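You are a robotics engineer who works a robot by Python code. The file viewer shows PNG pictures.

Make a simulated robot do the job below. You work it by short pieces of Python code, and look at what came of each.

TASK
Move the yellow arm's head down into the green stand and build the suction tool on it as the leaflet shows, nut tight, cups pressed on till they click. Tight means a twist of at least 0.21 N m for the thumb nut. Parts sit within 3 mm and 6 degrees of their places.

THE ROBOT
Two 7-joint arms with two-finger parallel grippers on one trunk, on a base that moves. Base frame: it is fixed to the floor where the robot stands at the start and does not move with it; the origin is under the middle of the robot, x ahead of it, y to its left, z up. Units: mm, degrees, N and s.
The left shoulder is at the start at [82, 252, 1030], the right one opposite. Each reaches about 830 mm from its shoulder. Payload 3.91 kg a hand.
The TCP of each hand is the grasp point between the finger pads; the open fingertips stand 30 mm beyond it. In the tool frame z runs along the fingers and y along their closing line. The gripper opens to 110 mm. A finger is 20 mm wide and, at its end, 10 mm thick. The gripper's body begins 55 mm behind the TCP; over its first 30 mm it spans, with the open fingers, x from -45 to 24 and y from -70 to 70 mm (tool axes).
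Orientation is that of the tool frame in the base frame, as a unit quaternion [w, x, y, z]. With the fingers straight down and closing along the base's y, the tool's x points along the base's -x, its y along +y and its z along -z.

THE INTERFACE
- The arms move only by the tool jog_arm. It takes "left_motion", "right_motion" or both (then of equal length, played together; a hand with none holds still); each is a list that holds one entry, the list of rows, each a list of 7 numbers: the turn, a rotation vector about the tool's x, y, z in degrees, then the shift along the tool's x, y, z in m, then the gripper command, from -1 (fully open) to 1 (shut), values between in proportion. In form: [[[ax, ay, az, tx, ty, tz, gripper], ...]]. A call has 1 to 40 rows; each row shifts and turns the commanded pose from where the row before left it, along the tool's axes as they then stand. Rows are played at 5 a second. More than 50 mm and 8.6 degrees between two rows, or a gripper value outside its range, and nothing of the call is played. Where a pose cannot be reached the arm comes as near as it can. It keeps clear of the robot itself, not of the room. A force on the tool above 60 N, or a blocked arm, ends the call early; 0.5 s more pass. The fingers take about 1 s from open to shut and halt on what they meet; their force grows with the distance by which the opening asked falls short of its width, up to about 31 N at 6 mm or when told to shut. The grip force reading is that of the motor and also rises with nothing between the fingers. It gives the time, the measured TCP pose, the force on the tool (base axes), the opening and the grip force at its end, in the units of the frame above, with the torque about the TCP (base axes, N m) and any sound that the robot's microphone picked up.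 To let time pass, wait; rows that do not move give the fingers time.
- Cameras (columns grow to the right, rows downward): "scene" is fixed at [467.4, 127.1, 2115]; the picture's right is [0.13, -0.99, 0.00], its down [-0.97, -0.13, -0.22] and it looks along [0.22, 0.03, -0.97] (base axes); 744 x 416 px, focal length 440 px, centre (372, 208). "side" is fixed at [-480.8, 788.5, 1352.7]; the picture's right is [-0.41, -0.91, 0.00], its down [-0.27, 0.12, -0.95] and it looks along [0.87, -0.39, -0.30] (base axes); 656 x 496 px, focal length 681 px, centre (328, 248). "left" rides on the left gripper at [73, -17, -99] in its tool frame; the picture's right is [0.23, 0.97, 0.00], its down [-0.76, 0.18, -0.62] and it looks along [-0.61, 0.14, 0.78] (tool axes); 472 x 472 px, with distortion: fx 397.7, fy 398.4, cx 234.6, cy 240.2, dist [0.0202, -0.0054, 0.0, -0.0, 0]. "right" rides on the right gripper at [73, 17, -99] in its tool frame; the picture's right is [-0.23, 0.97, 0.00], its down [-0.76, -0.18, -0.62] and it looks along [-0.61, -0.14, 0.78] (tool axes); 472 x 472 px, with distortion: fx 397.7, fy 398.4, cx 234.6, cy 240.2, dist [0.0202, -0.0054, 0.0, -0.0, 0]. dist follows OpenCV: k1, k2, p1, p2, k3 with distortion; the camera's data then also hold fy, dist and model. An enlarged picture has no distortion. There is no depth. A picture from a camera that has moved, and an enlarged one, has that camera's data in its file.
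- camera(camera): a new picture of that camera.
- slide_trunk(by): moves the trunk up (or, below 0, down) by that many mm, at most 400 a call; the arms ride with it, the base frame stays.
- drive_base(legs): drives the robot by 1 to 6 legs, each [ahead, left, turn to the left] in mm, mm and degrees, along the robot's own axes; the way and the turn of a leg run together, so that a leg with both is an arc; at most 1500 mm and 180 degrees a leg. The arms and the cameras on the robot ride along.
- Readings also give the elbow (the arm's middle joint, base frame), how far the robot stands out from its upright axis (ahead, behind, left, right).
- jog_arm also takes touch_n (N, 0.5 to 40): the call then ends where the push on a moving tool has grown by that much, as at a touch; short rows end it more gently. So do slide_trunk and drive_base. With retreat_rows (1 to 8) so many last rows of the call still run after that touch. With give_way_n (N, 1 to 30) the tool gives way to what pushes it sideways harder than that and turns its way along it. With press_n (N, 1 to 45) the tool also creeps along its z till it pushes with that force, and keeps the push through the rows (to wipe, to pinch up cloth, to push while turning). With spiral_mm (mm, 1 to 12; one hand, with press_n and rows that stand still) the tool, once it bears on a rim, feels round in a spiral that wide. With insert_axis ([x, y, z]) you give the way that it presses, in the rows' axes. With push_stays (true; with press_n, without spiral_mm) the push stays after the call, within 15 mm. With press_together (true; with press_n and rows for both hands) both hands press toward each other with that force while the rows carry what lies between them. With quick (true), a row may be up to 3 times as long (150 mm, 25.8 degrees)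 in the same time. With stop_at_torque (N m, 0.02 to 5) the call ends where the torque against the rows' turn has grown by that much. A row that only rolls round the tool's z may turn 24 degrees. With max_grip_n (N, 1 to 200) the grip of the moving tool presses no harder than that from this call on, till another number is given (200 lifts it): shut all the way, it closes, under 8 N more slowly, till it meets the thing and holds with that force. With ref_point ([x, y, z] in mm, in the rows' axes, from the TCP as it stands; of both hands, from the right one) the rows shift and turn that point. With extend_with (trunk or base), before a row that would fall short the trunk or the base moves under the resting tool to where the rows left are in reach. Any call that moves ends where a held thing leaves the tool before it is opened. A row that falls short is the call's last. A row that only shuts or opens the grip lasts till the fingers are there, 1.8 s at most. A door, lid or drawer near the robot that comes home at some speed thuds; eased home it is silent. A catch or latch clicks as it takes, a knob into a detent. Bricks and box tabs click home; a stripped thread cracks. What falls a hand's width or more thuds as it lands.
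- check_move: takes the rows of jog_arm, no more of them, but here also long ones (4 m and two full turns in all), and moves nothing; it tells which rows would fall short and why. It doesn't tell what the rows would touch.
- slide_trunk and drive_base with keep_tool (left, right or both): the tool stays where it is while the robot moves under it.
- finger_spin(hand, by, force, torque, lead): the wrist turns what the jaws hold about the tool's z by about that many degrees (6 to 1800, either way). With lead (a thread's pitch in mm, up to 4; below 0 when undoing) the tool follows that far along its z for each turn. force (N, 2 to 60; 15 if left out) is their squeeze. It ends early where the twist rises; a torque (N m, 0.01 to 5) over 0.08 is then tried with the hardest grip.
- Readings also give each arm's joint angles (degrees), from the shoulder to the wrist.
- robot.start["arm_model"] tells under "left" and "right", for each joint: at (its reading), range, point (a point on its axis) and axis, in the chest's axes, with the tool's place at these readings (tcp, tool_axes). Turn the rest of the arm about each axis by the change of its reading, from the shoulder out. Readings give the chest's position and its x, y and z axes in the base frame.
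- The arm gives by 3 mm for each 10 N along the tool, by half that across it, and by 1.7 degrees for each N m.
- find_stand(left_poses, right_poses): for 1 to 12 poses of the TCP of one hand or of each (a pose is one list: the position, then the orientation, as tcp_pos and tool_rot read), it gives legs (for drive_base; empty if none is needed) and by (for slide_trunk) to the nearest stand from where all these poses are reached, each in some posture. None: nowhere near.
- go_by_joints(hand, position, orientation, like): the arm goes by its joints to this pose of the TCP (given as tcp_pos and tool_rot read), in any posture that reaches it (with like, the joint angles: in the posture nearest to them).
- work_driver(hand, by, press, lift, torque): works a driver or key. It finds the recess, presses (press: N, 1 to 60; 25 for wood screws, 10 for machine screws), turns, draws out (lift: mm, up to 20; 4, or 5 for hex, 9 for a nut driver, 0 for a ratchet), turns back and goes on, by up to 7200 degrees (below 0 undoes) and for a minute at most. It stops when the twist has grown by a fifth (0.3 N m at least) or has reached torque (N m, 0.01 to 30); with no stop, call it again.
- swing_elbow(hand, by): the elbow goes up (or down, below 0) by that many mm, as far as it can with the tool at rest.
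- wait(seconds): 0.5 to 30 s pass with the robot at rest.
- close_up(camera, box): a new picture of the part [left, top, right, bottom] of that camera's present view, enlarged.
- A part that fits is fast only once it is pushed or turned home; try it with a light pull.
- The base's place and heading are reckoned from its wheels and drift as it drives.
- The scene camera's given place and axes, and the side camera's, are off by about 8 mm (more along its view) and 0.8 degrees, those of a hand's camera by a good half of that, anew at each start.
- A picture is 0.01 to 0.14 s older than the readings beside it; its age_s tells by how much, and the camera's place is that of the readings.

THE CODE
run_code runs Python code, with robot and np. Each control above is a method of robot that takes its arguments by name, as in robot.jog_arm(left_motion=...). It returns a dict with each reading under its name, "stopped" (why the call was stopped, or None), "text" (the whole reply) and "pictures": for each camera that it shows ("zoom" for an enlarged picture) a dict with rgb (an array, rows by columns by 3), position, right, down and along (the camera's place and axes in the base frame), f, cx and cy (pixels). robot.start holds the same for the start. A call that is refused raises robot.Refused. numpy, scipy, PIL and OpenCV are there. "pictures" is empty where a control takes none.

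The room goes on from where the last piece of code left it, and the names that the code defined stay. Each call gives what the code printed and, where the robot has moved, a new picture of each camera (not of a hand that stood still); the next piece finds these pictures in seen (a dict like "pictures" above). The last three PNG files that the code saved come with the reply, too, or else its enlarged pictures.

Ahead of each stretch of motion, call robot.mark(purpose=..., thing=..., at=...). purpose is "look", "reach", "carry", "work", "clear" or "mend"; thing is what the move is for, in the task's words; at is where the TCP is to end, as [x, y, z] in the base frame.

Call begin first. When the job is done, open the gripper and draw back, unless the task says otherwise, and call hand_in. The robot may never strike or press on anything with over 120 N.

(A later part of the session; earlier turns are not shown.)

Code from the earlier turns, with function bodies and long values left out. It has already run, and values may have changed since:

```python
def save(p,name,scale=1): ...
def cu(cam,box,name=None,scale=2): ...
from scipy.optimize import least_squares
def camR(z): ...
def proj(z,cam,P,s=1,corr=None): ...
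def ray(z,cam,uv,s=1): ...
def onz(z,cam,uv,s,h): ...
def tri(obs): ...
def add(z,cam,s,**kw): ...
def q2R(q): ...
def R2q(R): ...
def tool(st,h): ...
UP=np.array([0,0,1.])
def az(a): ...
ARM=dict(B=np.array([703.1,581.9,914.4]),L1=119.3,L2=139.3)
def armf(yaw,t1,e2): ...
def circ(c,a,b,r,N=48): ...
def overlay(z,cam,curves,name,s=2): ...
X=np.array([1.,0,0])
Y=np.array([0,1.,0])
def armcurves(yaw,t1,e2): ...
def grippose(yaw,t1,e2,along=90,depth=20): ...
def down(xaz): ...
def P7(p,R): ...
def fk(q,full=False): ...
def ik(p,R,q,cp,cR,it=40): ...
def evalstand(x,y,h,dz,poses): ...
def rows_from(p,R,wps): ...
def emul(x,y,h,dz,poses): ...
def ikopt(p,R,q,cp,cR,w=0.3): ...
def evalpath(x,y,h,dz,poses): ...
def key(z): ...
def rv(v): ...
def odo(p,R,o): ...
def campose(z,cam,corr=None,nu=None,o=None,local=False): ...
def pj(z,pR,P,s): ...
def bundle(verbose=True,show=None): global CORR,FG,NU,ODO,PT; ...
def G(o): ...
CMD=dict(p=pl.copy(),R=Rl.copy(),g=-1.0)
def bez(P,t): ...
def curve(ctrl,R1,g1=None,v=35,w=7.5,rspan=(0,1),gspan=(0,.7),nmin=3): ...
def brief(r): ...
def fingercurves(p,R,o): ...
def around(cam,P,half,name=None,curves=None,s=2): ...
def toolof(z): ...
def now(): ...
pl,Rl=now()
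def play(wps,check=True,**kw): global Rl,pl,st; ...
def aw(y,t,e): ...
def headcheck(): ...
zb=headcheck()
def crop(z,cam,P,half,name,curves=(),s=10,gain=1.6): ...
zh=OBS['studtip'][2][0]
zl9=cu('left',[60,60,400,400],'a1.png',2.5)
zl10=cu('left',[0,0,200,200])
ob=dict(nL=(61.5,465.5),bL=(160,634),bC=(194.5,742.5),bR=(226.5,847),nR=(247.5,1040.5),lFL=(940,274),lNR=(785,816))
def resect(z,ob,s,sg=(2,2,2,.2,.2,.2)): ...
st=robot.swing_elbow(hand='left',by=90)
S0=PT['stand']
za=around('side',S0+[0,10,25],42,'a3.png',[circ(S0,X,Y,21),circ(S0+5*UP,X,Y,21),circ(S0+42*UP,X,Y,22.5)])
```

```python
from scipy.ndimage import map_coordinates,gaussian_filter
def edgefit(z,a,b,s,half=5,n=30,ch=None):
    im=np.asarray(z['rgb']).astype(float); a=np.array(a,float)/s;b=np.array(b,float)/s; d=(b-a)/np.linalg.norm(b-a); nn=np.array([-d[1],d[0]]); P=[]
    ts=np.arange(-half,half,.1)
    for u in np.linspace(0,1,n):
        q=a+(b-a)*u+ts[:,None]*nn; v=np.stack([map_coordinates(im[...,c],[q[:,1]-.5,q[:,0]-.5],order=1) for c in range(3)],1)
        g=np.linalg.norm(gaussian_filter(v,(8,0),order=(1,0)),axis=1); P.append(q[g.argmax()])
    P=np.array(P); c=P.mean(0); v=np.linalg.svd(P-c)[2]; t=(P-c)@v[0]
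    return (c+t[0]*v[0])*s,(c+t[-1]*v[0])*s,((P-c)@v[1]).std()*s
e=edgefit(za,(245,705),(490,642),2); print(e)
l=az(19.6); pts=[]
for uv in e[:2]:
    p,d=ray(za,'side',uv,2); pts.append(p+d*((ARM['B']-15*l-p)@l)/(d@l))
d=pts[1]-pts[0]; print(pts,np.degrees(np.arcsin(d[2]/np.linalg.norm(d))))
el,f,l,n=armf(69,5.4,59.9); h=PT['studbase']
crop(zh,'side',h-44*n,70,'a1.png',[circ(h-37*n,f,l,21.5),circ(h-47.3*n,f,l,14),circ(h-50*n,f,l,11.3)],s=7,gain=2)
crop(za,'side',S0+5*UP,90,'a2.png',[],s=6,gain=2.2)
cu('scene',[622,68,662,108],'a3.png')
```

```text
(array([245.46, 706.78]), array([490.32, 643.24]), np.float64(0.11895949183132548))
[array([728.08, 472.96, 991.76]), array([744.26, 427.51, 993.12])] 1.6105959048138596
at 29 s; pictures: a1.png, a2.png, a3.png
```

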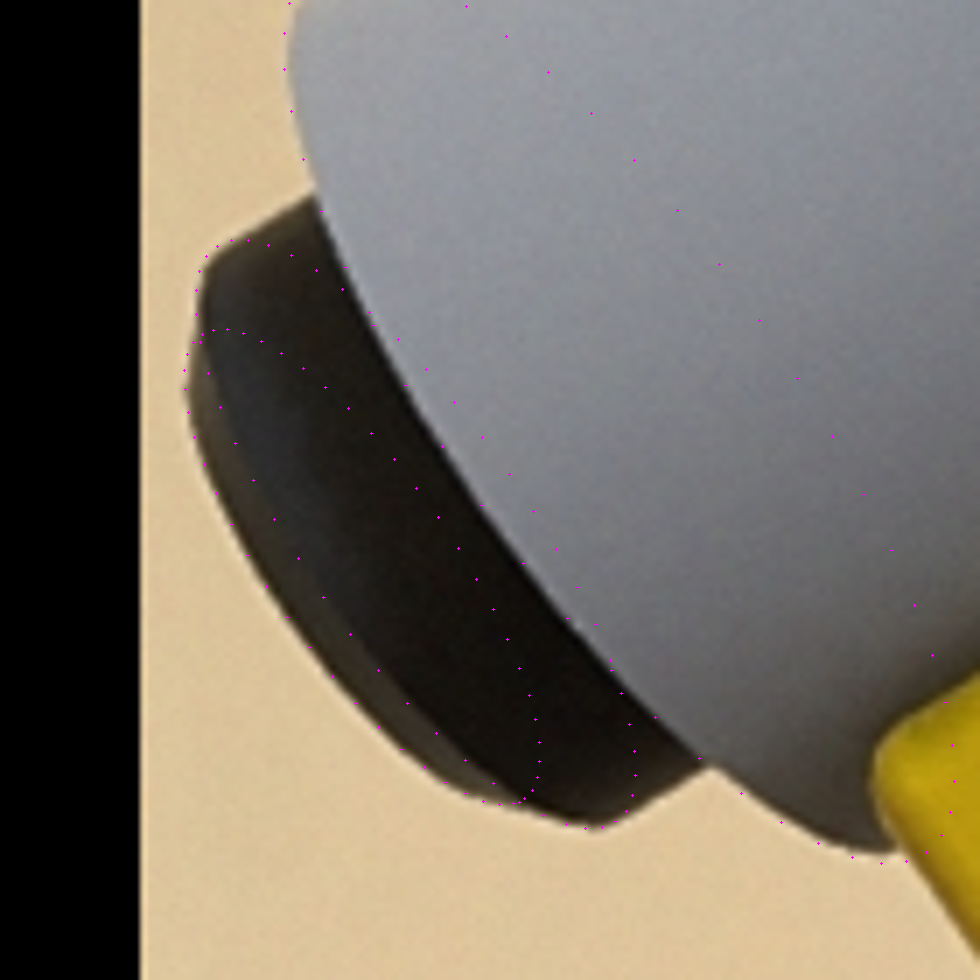

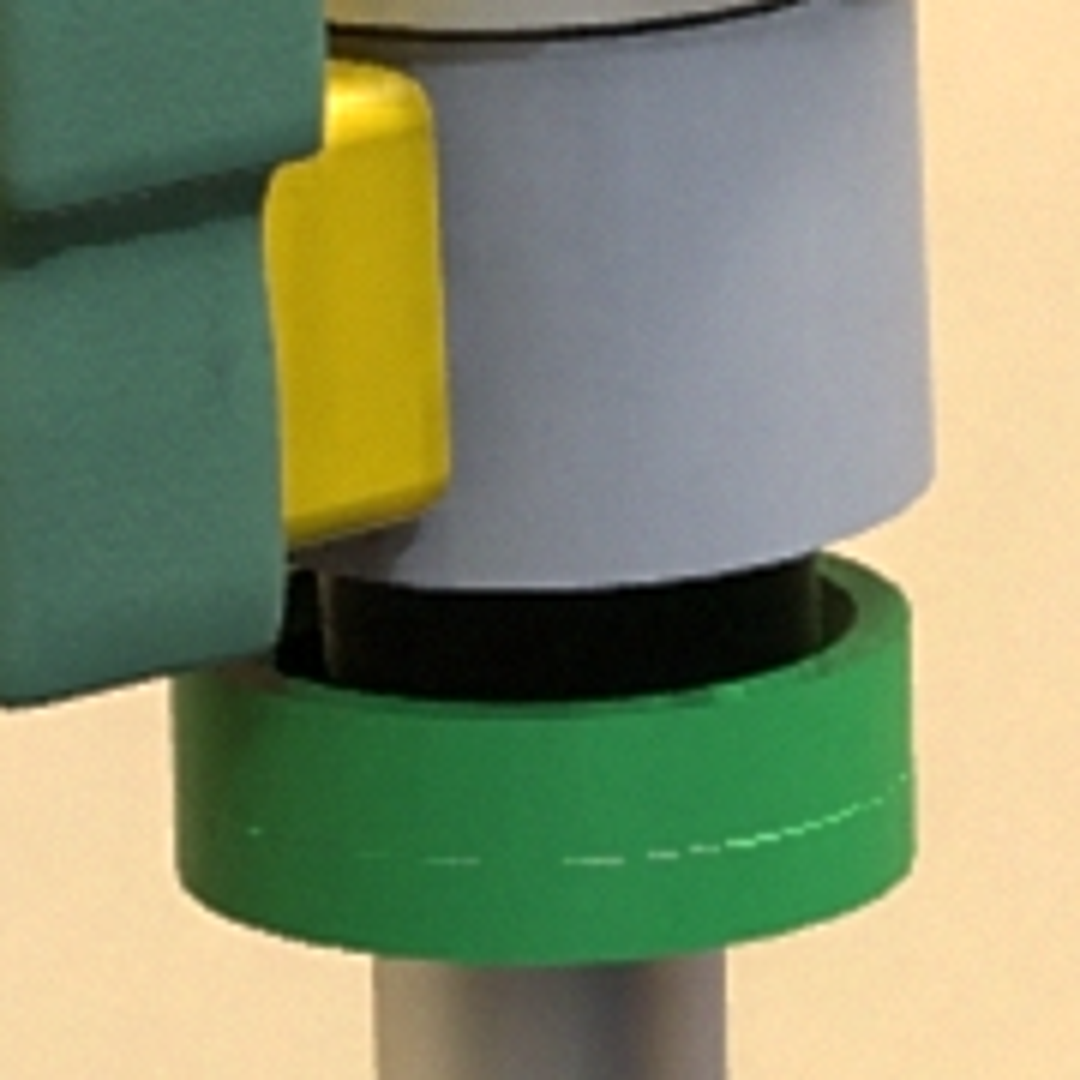

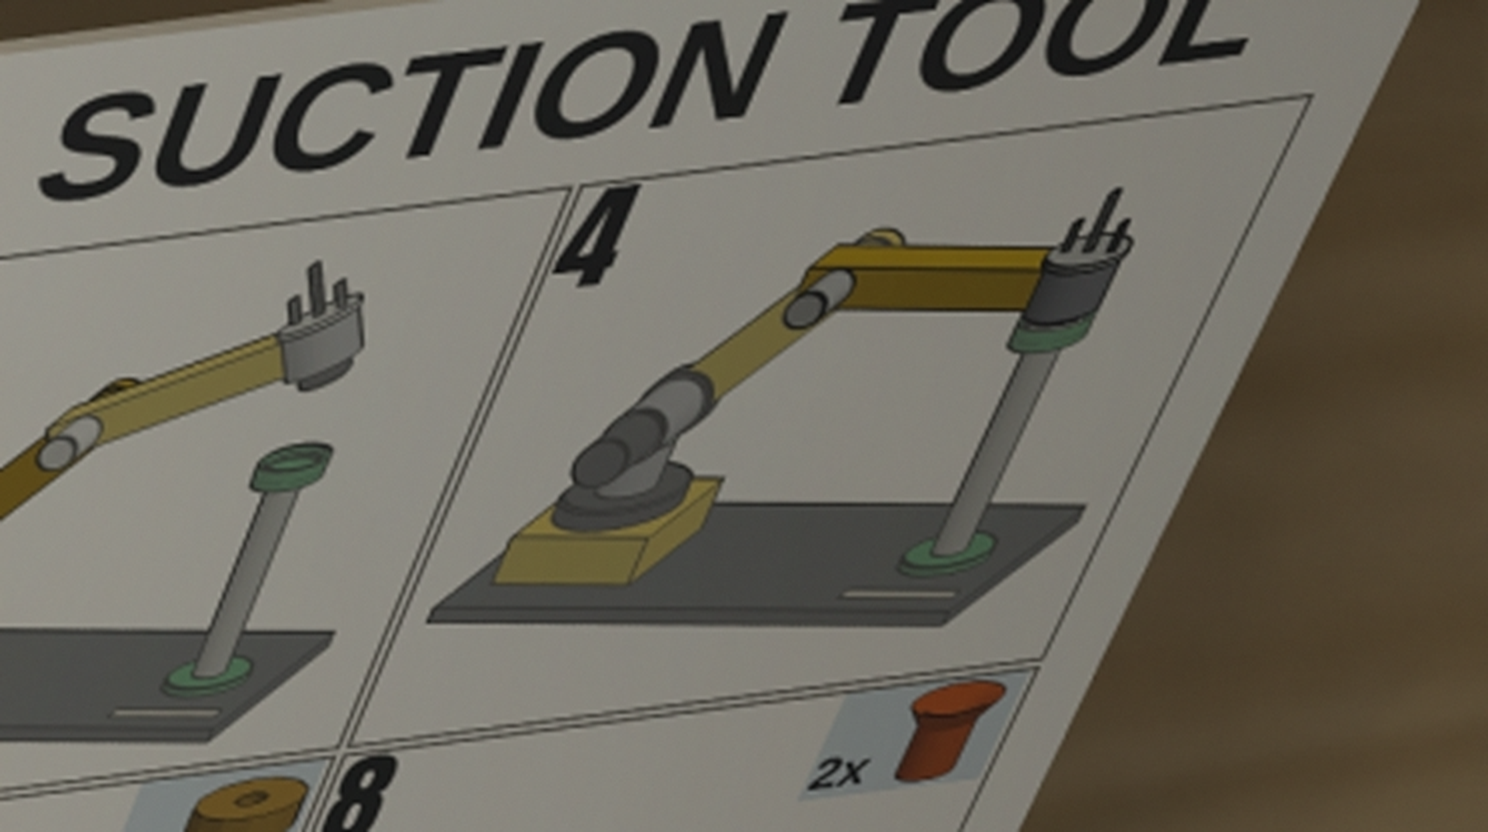

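```python
robot.mark(purpose='work',thing="yellow arm's head",at=(pl+[-1,2,-2]).tolist())
pc=CMD['p'].copy(); Rc=CMD['R'].copy(); rr=az(-70.5); ll=az(19.5); w=[]
for a,dz in [(.2,0),(.45,0),(.7,0),(.9,.5),(1,1.2),(1,2.2),(1,3)]:
    w.append((pc-rr*6.8*a-ll*0.6*a-UP*dz,rv(ll*1.0*a)@Rc,1.0))
play(w)
def seat():
    global za
    za=around('side',S0+[0,10,25],42,'a3.png',[circ(S0,X,Y,21),circ(S0+5*UP,X,Y,21.5),circ(S0+42*UP,X,Y,22.5)]); crop(za,'side',S0+5*UP,90,'a2.png',[],s=6,gain=2.2)
seat()
```

```text
t 30.6 stopped None p [763.1, 423.6, 1022.9] F [8.7, -12.3, 7.7] T [-0.12, 0.18, -0.17] open 29.7 gf 31.0 q [144.7, 62.2, -112.9, 91.2, 101.6, -91.7, -44.0]
  | left joints allow a turn about the tool's z of: [130.0, -220.0]
  pose [ 762.95  424.14 1022.63] cam err [ 0.52 -3.39  4.01] [ 0.43 -0.05 -0.13] read err [ 0.82 -4.48  4.54] [ 0.5   0.07 -0.26]
  tool F [-14.36   4.13  -7.94] T [ 0.21 -0.05  0.17]
at 31 s; pictures: scene, side, a3.png, a2.png
```

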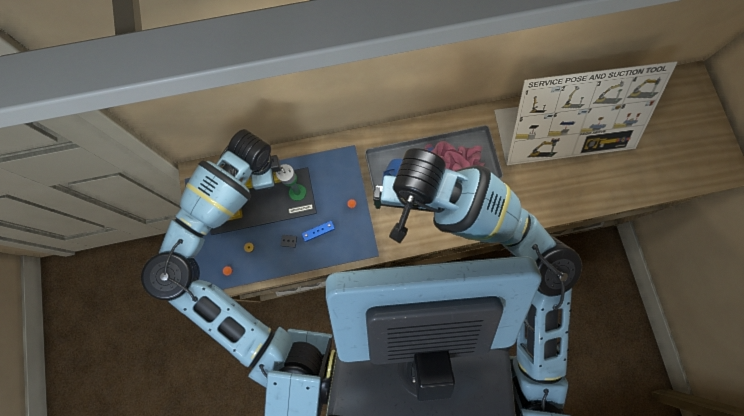

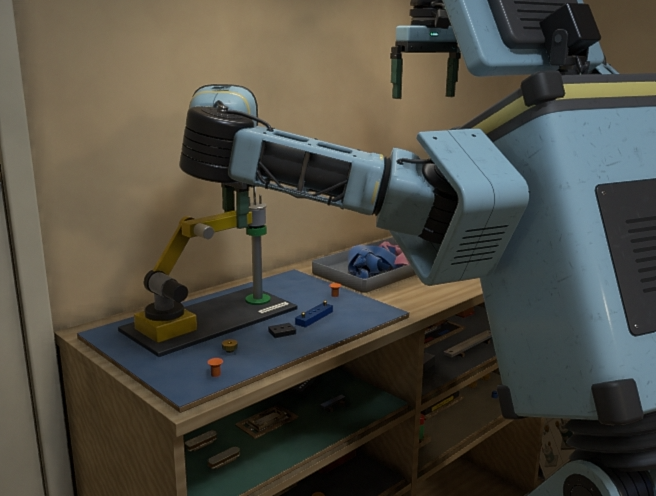

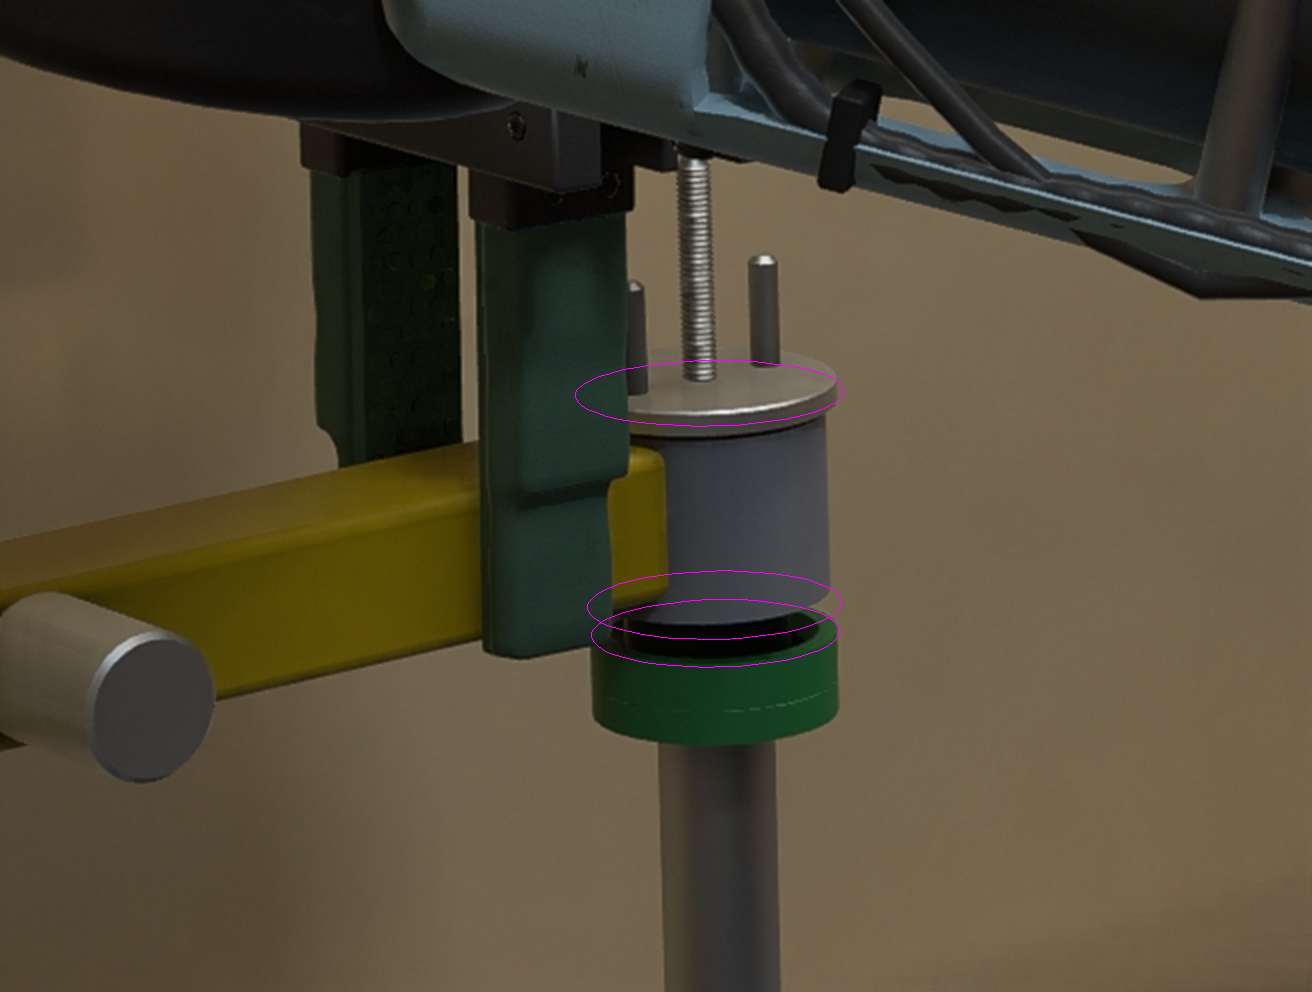

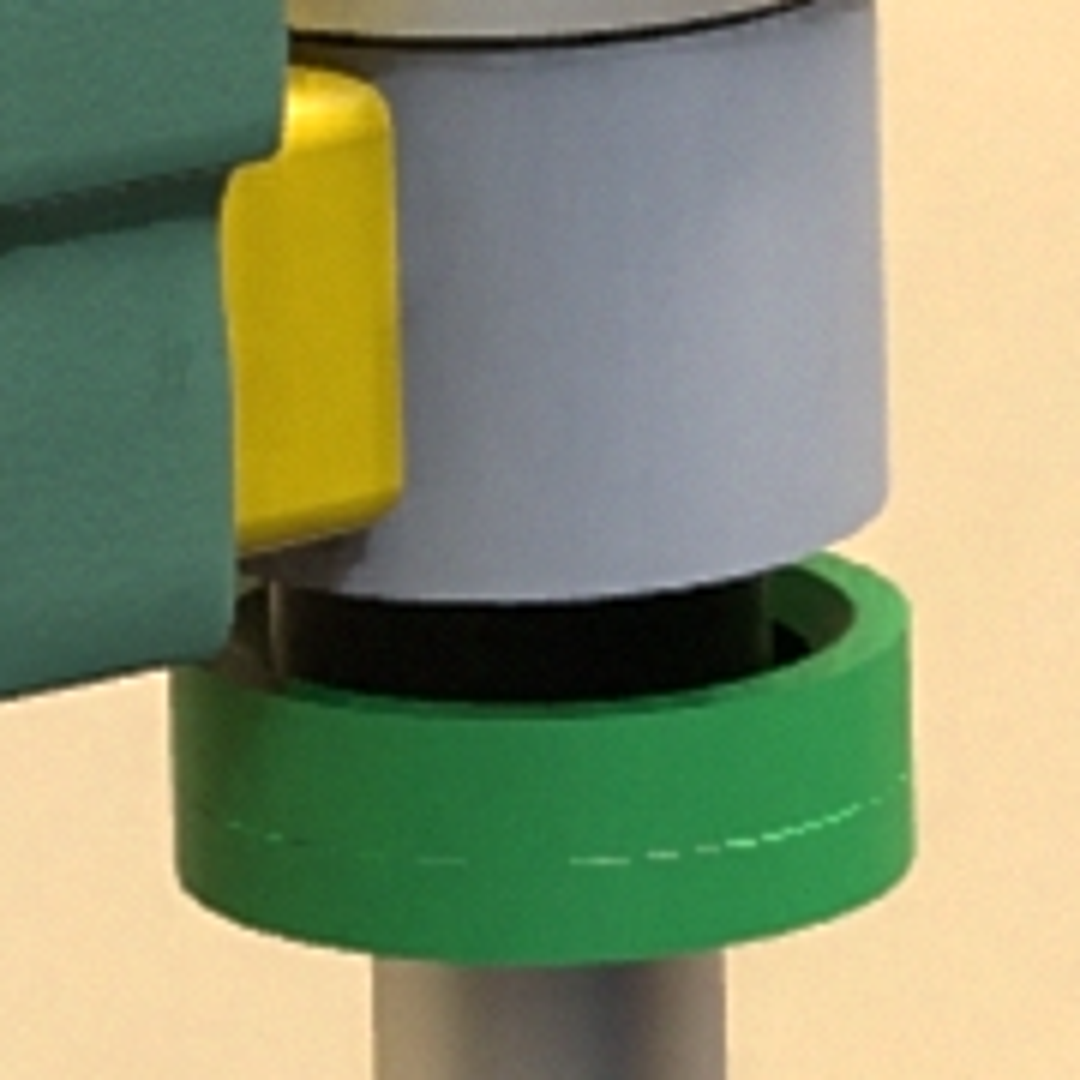

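```python
pc=CMD['p'].copy(); Rc=CMD['R'].copy(); w=[]
for a,dz in [(.2,.8),(.4,1.6),(.6,2.4),(.8,3),(1,3.5),(1,3.5)]:
    w.append((pc+rr*4.6*a+ll*0.4*a-UP*dz,Rc,1.0))
play(w); seat()
```

```text
t 31.9 stopped None p [764.1, 423.6, 1019.1] F [7.9, -5.4, 11.2] T [0.14, 0.33, -0.26] open 29.7 gf 31.0 q [144.4, 61.8, -112.9, 91.3, 101.0, -91.8, -43.5]
  | left joints allow a turn about the tool's z of: [130.0, -220.0]
  pose [ 763.76  423.76 1019.76] cam err [-0.78  0.05  5.56] [ 1.07  0.19 -0.11] read err [-0.09 -0.28  4.24] [ 1.05  0.25 -0.26]
  tool F [ -7.4    5.68 -11.4 ] T [0.26 0.24 0.27]
at 32 s; pictures: scene, side, a3.png, a2.png
```

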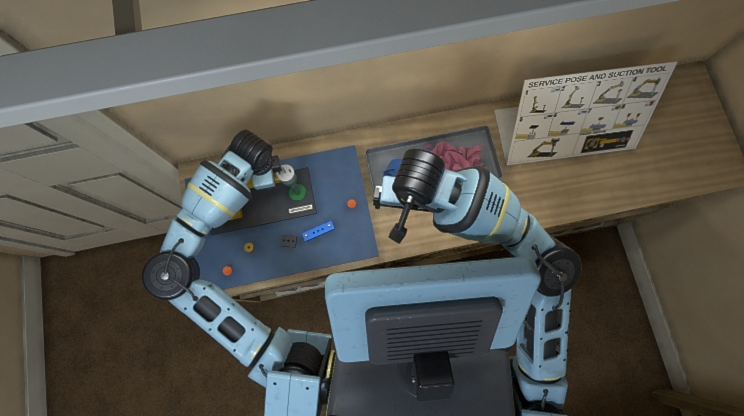

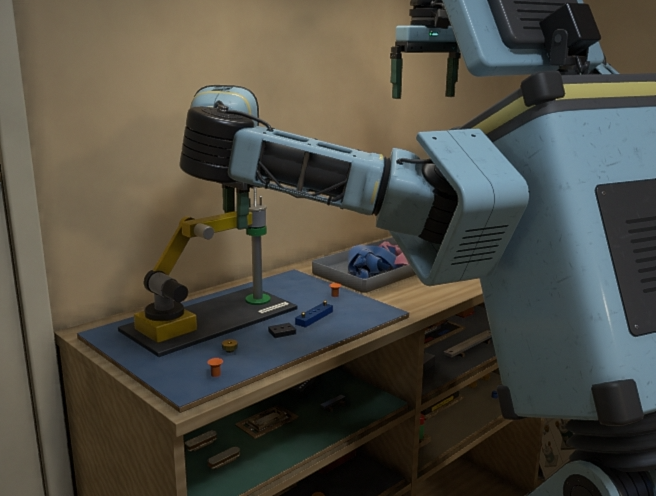

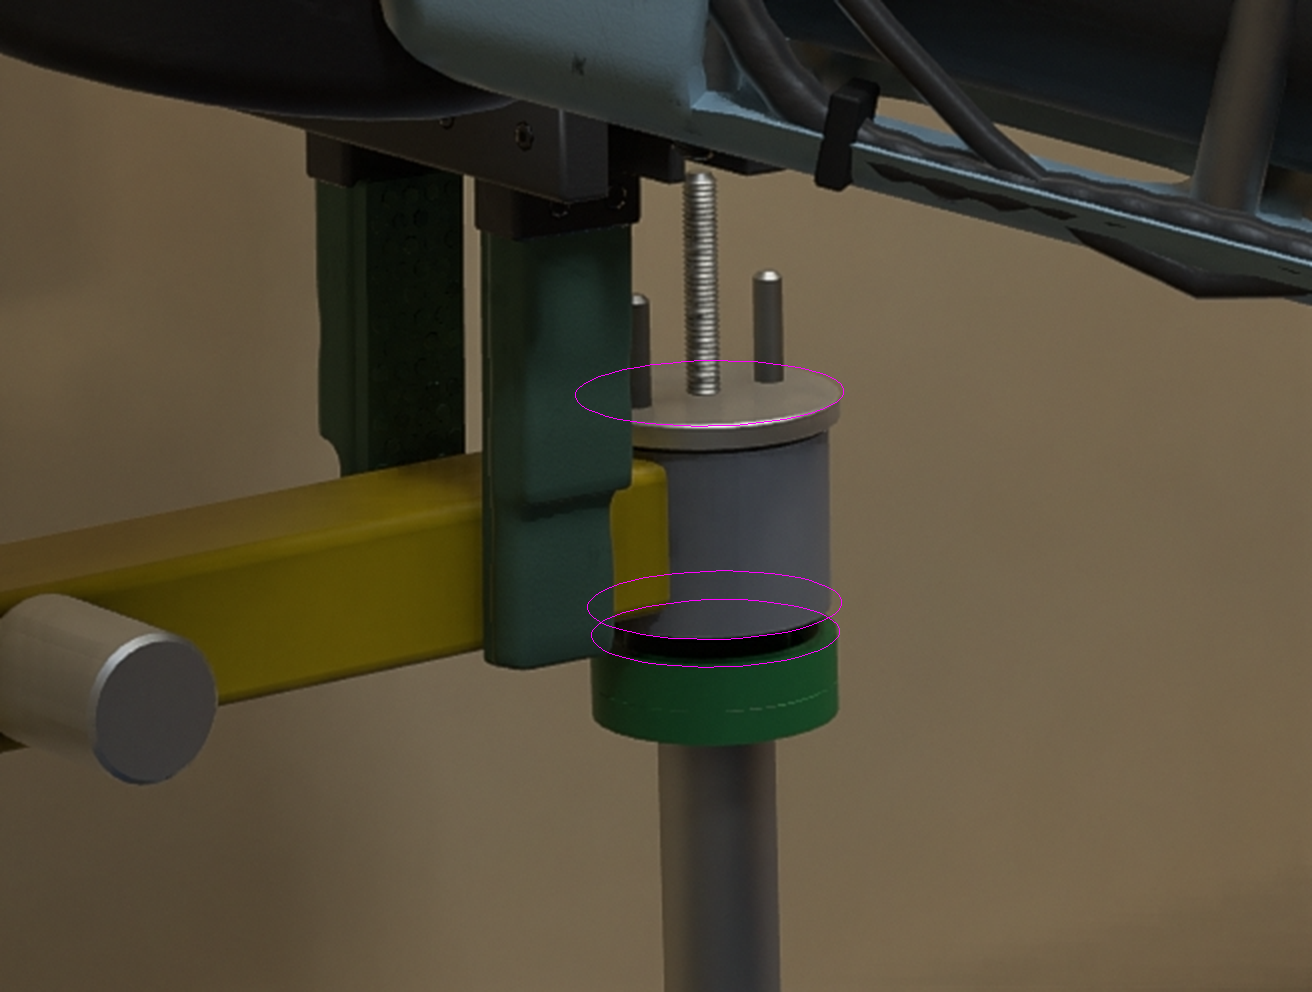

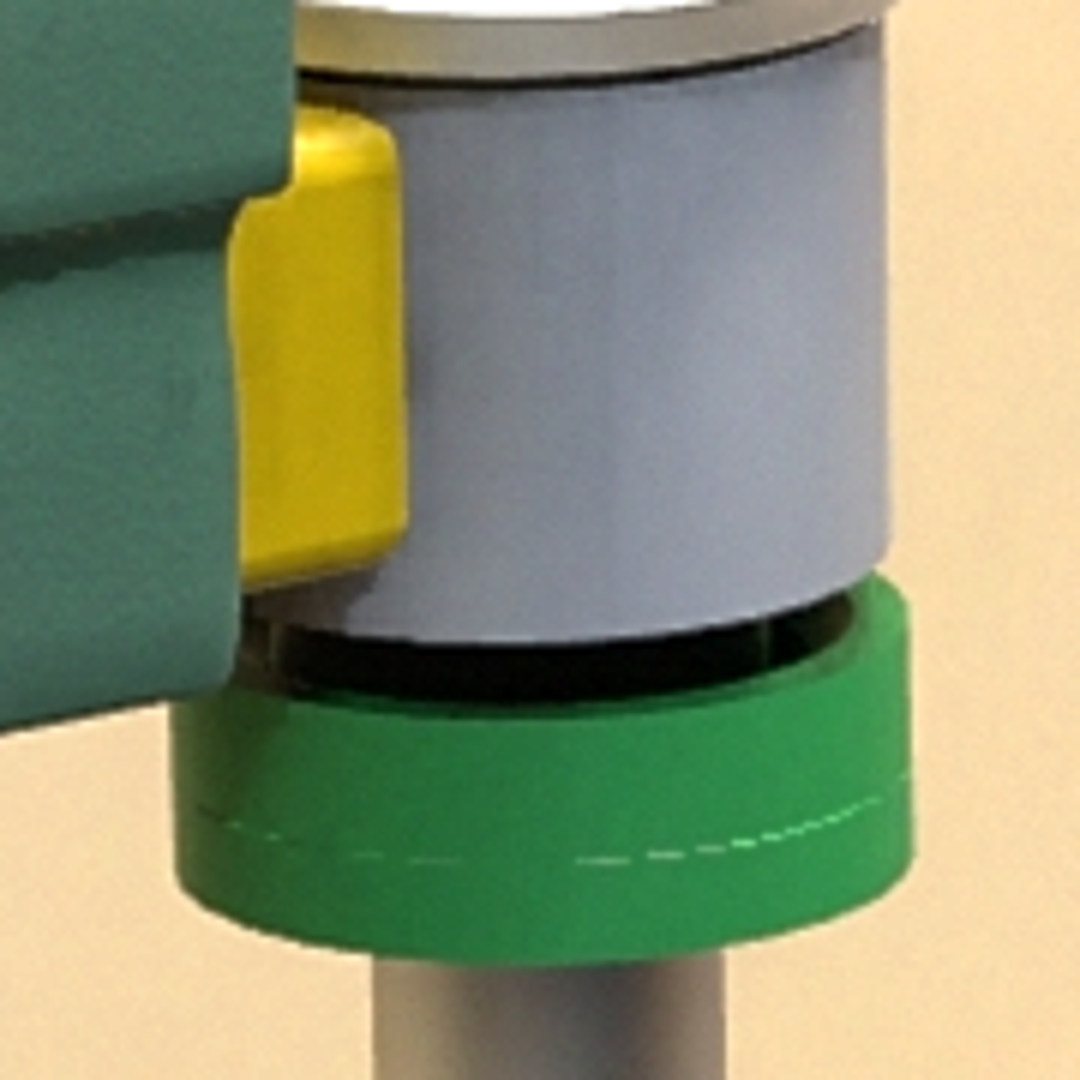

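```python
pc=CMD['p'].copy(); Rc=CMD['R'].copy()
pn=np.array([763.8,423.7,1019.5]); Rd=down(109.5)
robot.mark(purpose='clear',thing="yellow arm",at=[759,422,1075])
w=[(pc*.5+pn*.5,Rc,1.0),(pn,Rc,G(40)),(pn,Rc,G(52)),(pn+3*UP,Rc,G(54)),(pn+14*UP,Rd,G(54)),(pn+30*UP,Rd,G(54)),(pn+46*UP-ll*2,Rd,G(54)),(pn+55*UP-ll*5,Rd,G(54))]
play(w)
F0=S0+42*UP
zh1=around('left',F0+15*UP,90,'a1.png'); zh2=around('side',F0,42,'a2.png'); zh3=around('scene',F0,35,'a3.png'); zh4=cu('left',[0,0,200,200])
```

```text
t 34.1 stopped None p [758.4, 423.7, 1074.9] F [-0.7, 0.3, 0.2] T [-0.02, 0.06, 0.02] open 54.6 gf 0.1 q [147.9, 61.0, -108.9, 88.9, 103.8, -98.9, -43.5]
  | left joints allow a turn about the tool's z of: [130.0, -220.0]
  pose [ 758.65  423.93 1074.55] cam err [-0.19  2.12 -0.29] [0.63 0.44 0.76] read err [-0.69  1.67  0.4 ] [0.74 0.46 0.61]
  tool F [ 0.53 -0.55 -0.19] T [ 0.06  0.   -0.02]
at 34 s; pictures: scene, left, side, a1.png, a2.png, a3.png
```

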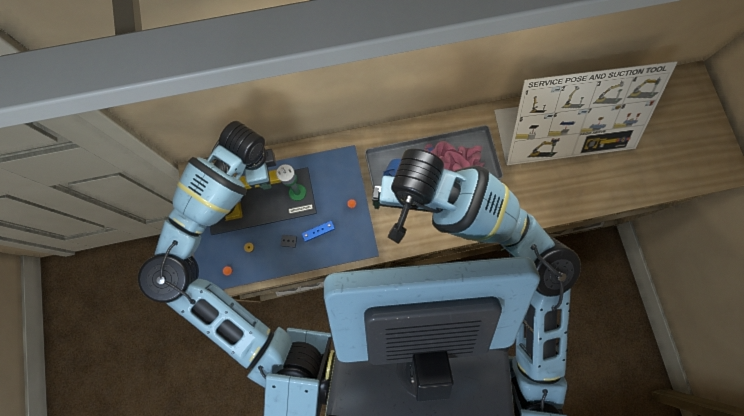

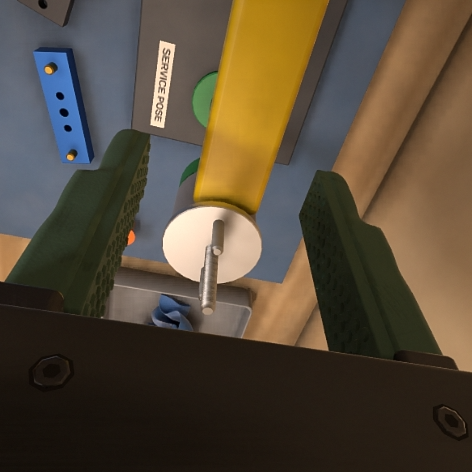

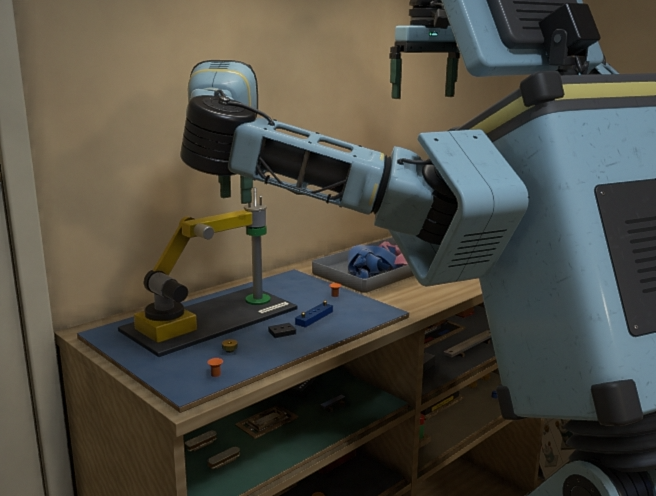

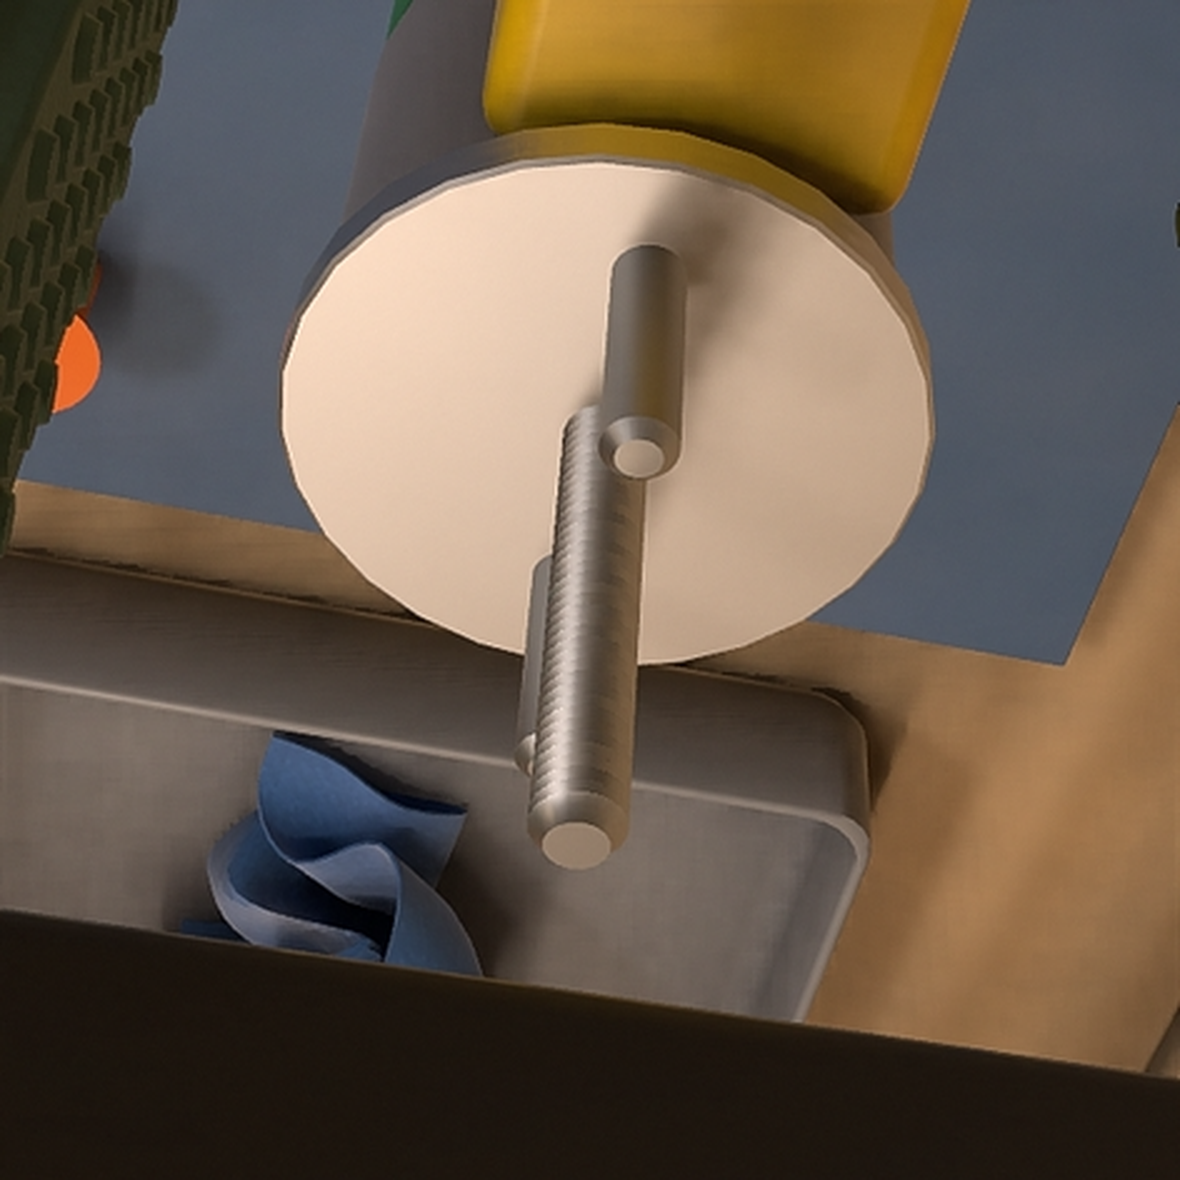

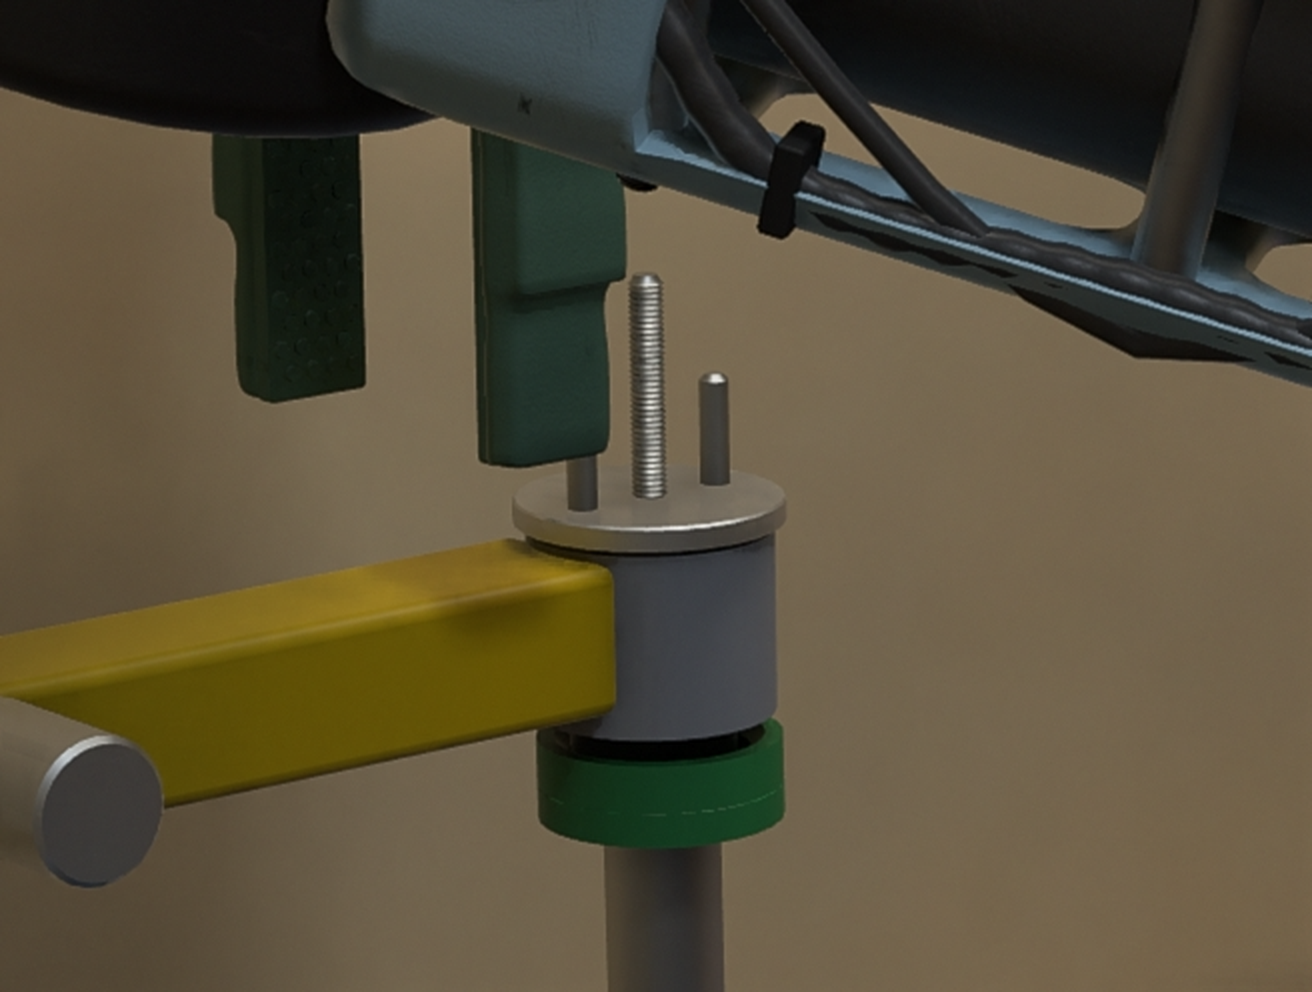

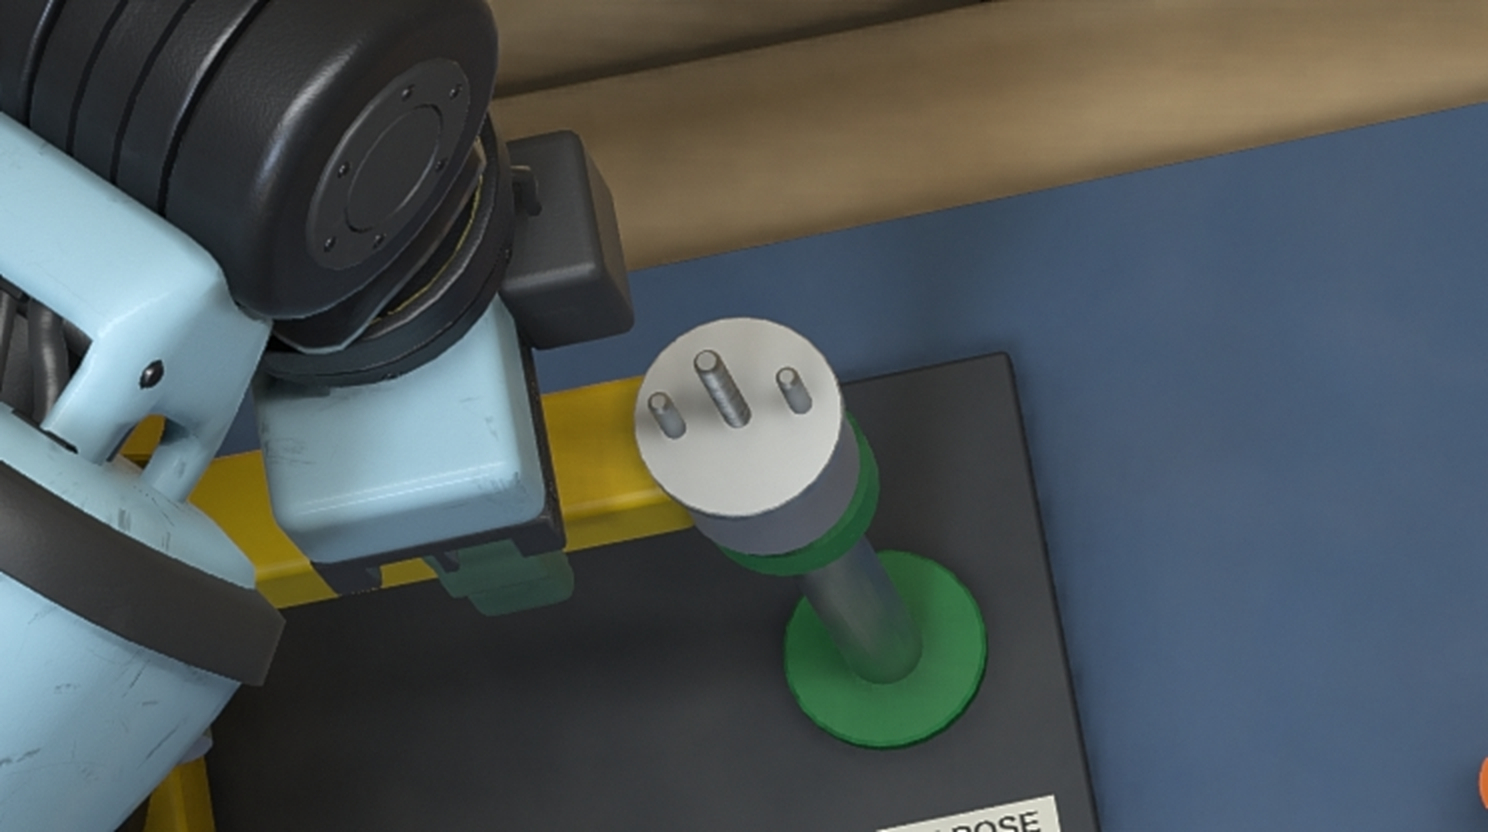

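```python
add(zh1,'left',2.5,ST=(576,845.5),P2=(638,458),matFR=(1065,665)); add(zh2,'side',2,ST=(645.5,275.5),P1=(713.5,374.5),SB=(650,495)); add(zh3,'scene',2,ST=(707,361.5),P2=(658.5,401.5),P1=(786.5,376.5),SB=(738,416))
bundle(show=['stand','ST','SB','P1','P2','bC','pC','pL','pR','nL','nR','matNR','matFR'])
CMD.update(p=pl.copy(),R=Rl.copy())
d=PT['pL']-PT['pR']; ap=np.degrees(np.arctan2(d[1],d[0])); MAT=PT['matNR'][2]; print(ap,MAT)
pg=np.r_[PT['pC'][:2],MAT+32]
robot.mark(purpose='reach',thing="black plate",at=pg.tolist())
play(curve([[690,400,1085],[pg[0],pg[1],1075],[pg[0],pg[1],980],pg+32*UP],down(ap),G(54)))
zp1=around('left',PT['pC'],110,'a1.png',[circ(PT[k],X,Y,1) for k in('pL','pC','pR')])
```

```text
cost 37.845838462074184 384 FG [ 9.71  0.78 28.9 ] odo [-1.41  0.62 -0.07] [-0.66  0.29 -0.13 -0.04  0.5  -0.37  0.12 -0.16 -0.3  -0.38  0.28  0.46 -0.3  -0.11  0.17 -0.12  0.42 -0.09 -0.51  0.12 -0.28  0.04 -0.17  0.18 -0.04  0.23
 -0.76 -0.09 -0.16 -1.14 -0.13 -0.69 -0.52 -0.06  0.3   0.12]
scene [ 6.59  5.77 -6.96 -0.03  0.52  0.25]
side [ 3.17 -2.95 -1.35 -0.3  -0.03 -0.53]
left [ 0.86 -0.49 10.68  0.08 -0.06  0.11]
right [ 0.5   0.64  1.98 -0.01  0.08 -0.04]
[ 324.1  395.2 1220.7] [ 0.14 -0.13  0.35  0.07  0.03 -0.04]
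[ 325.3  396.  1317.7] [-0.03 -0.1   0.05  0.06 -0.07  0.03]
[ 354.    82.6 1264.7] [ 0.11  0.12  0.29 -0.01 -0.02  0.01]
[ 356.9   82.5 1362.3] [-0.02 -0.15 -0.24  0.02  0.03 -0.01]
[ 568.5  396.  1318. ] [ 0.47  0.81 -0.26 -0.12  0.08  0.12]
[ 673.   457.8 1136.3] [ 0.47  0.16  0.09 -0.06  0.03 -0.  ]
[ 718.5  485.8 1173.9] [ 0.16  0.1   0.07 -0.   -0.03  0.  ]
[ 724.4  486.1 1120. ] [ 0.04  0.31  0.37 -0.05  0.02 -0.02]
stand [776.65 378.4  981.24] [1.6, 0.8, 0.6]
ST [ 776.7   379.28 1061.09] [0.0, 0.1, 0.2]
SB [ 776.41  379.56 1023.49] [0.1, 0.1]
P1 [ 781.22  366.31 1042.04] [0.2, 0.2]
P2 [ 771.95  392.65 1042.24] [0.1, 0.3]
bC [667.35 297.72 827.24] [0.3, 0.2, 0.6, 0.2, 0.6, 0.7]
pC [626.84 380.63 823.11] [0.2, 0.3, 0.2, 0.3]
pL [626.43 394.66 823.11] [0.4, 0.4, 0.3, 0.2]
pR [627.33 366.64 823.16] [0.3, 0.2, 0.2, 0.0]
nL [647.98 329.23 837.08] [0.1, 0.4, 0.6, 0.4, 0.3]
nR [686.55 266.13 837.02] [0.3, 0.3, 0.3, 0.5, 0.4, 0.6]
matNR [618.2  108.52 811.14] [0.6, 0.7, 0.4]
matFR [957.41 227.39 811.22] [0.4, 0.9, 0.4, 0.1]
91.8335696307452 811.140588025925
t 36.7 stopped None p [626.7, 377.9, 872.2] F [0.2, -0.1, -0.1] T [0.03, 0.02, 0.01] open 54.6 gf 0.0 q [134.3, 78.8, -120.7, 125.6, 84.0, -76.6, -41.8]
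  | left joints allow a turn about the tool's z of: [130.0, -210.0]
  pose [626.58 378.73 872.52] cam err [-0.38 -1.07 -2.29] [ 0.13 -0.04 -0.11] read err [-0.14 -2.73 -2.94] [ 0.16  0.   -0.37]
  tool F [-0.11  0.2   0.1 ] T [ 0.02  0.03 -0.01]
at 37 s; pictures: scene, left, side, a1.png
```

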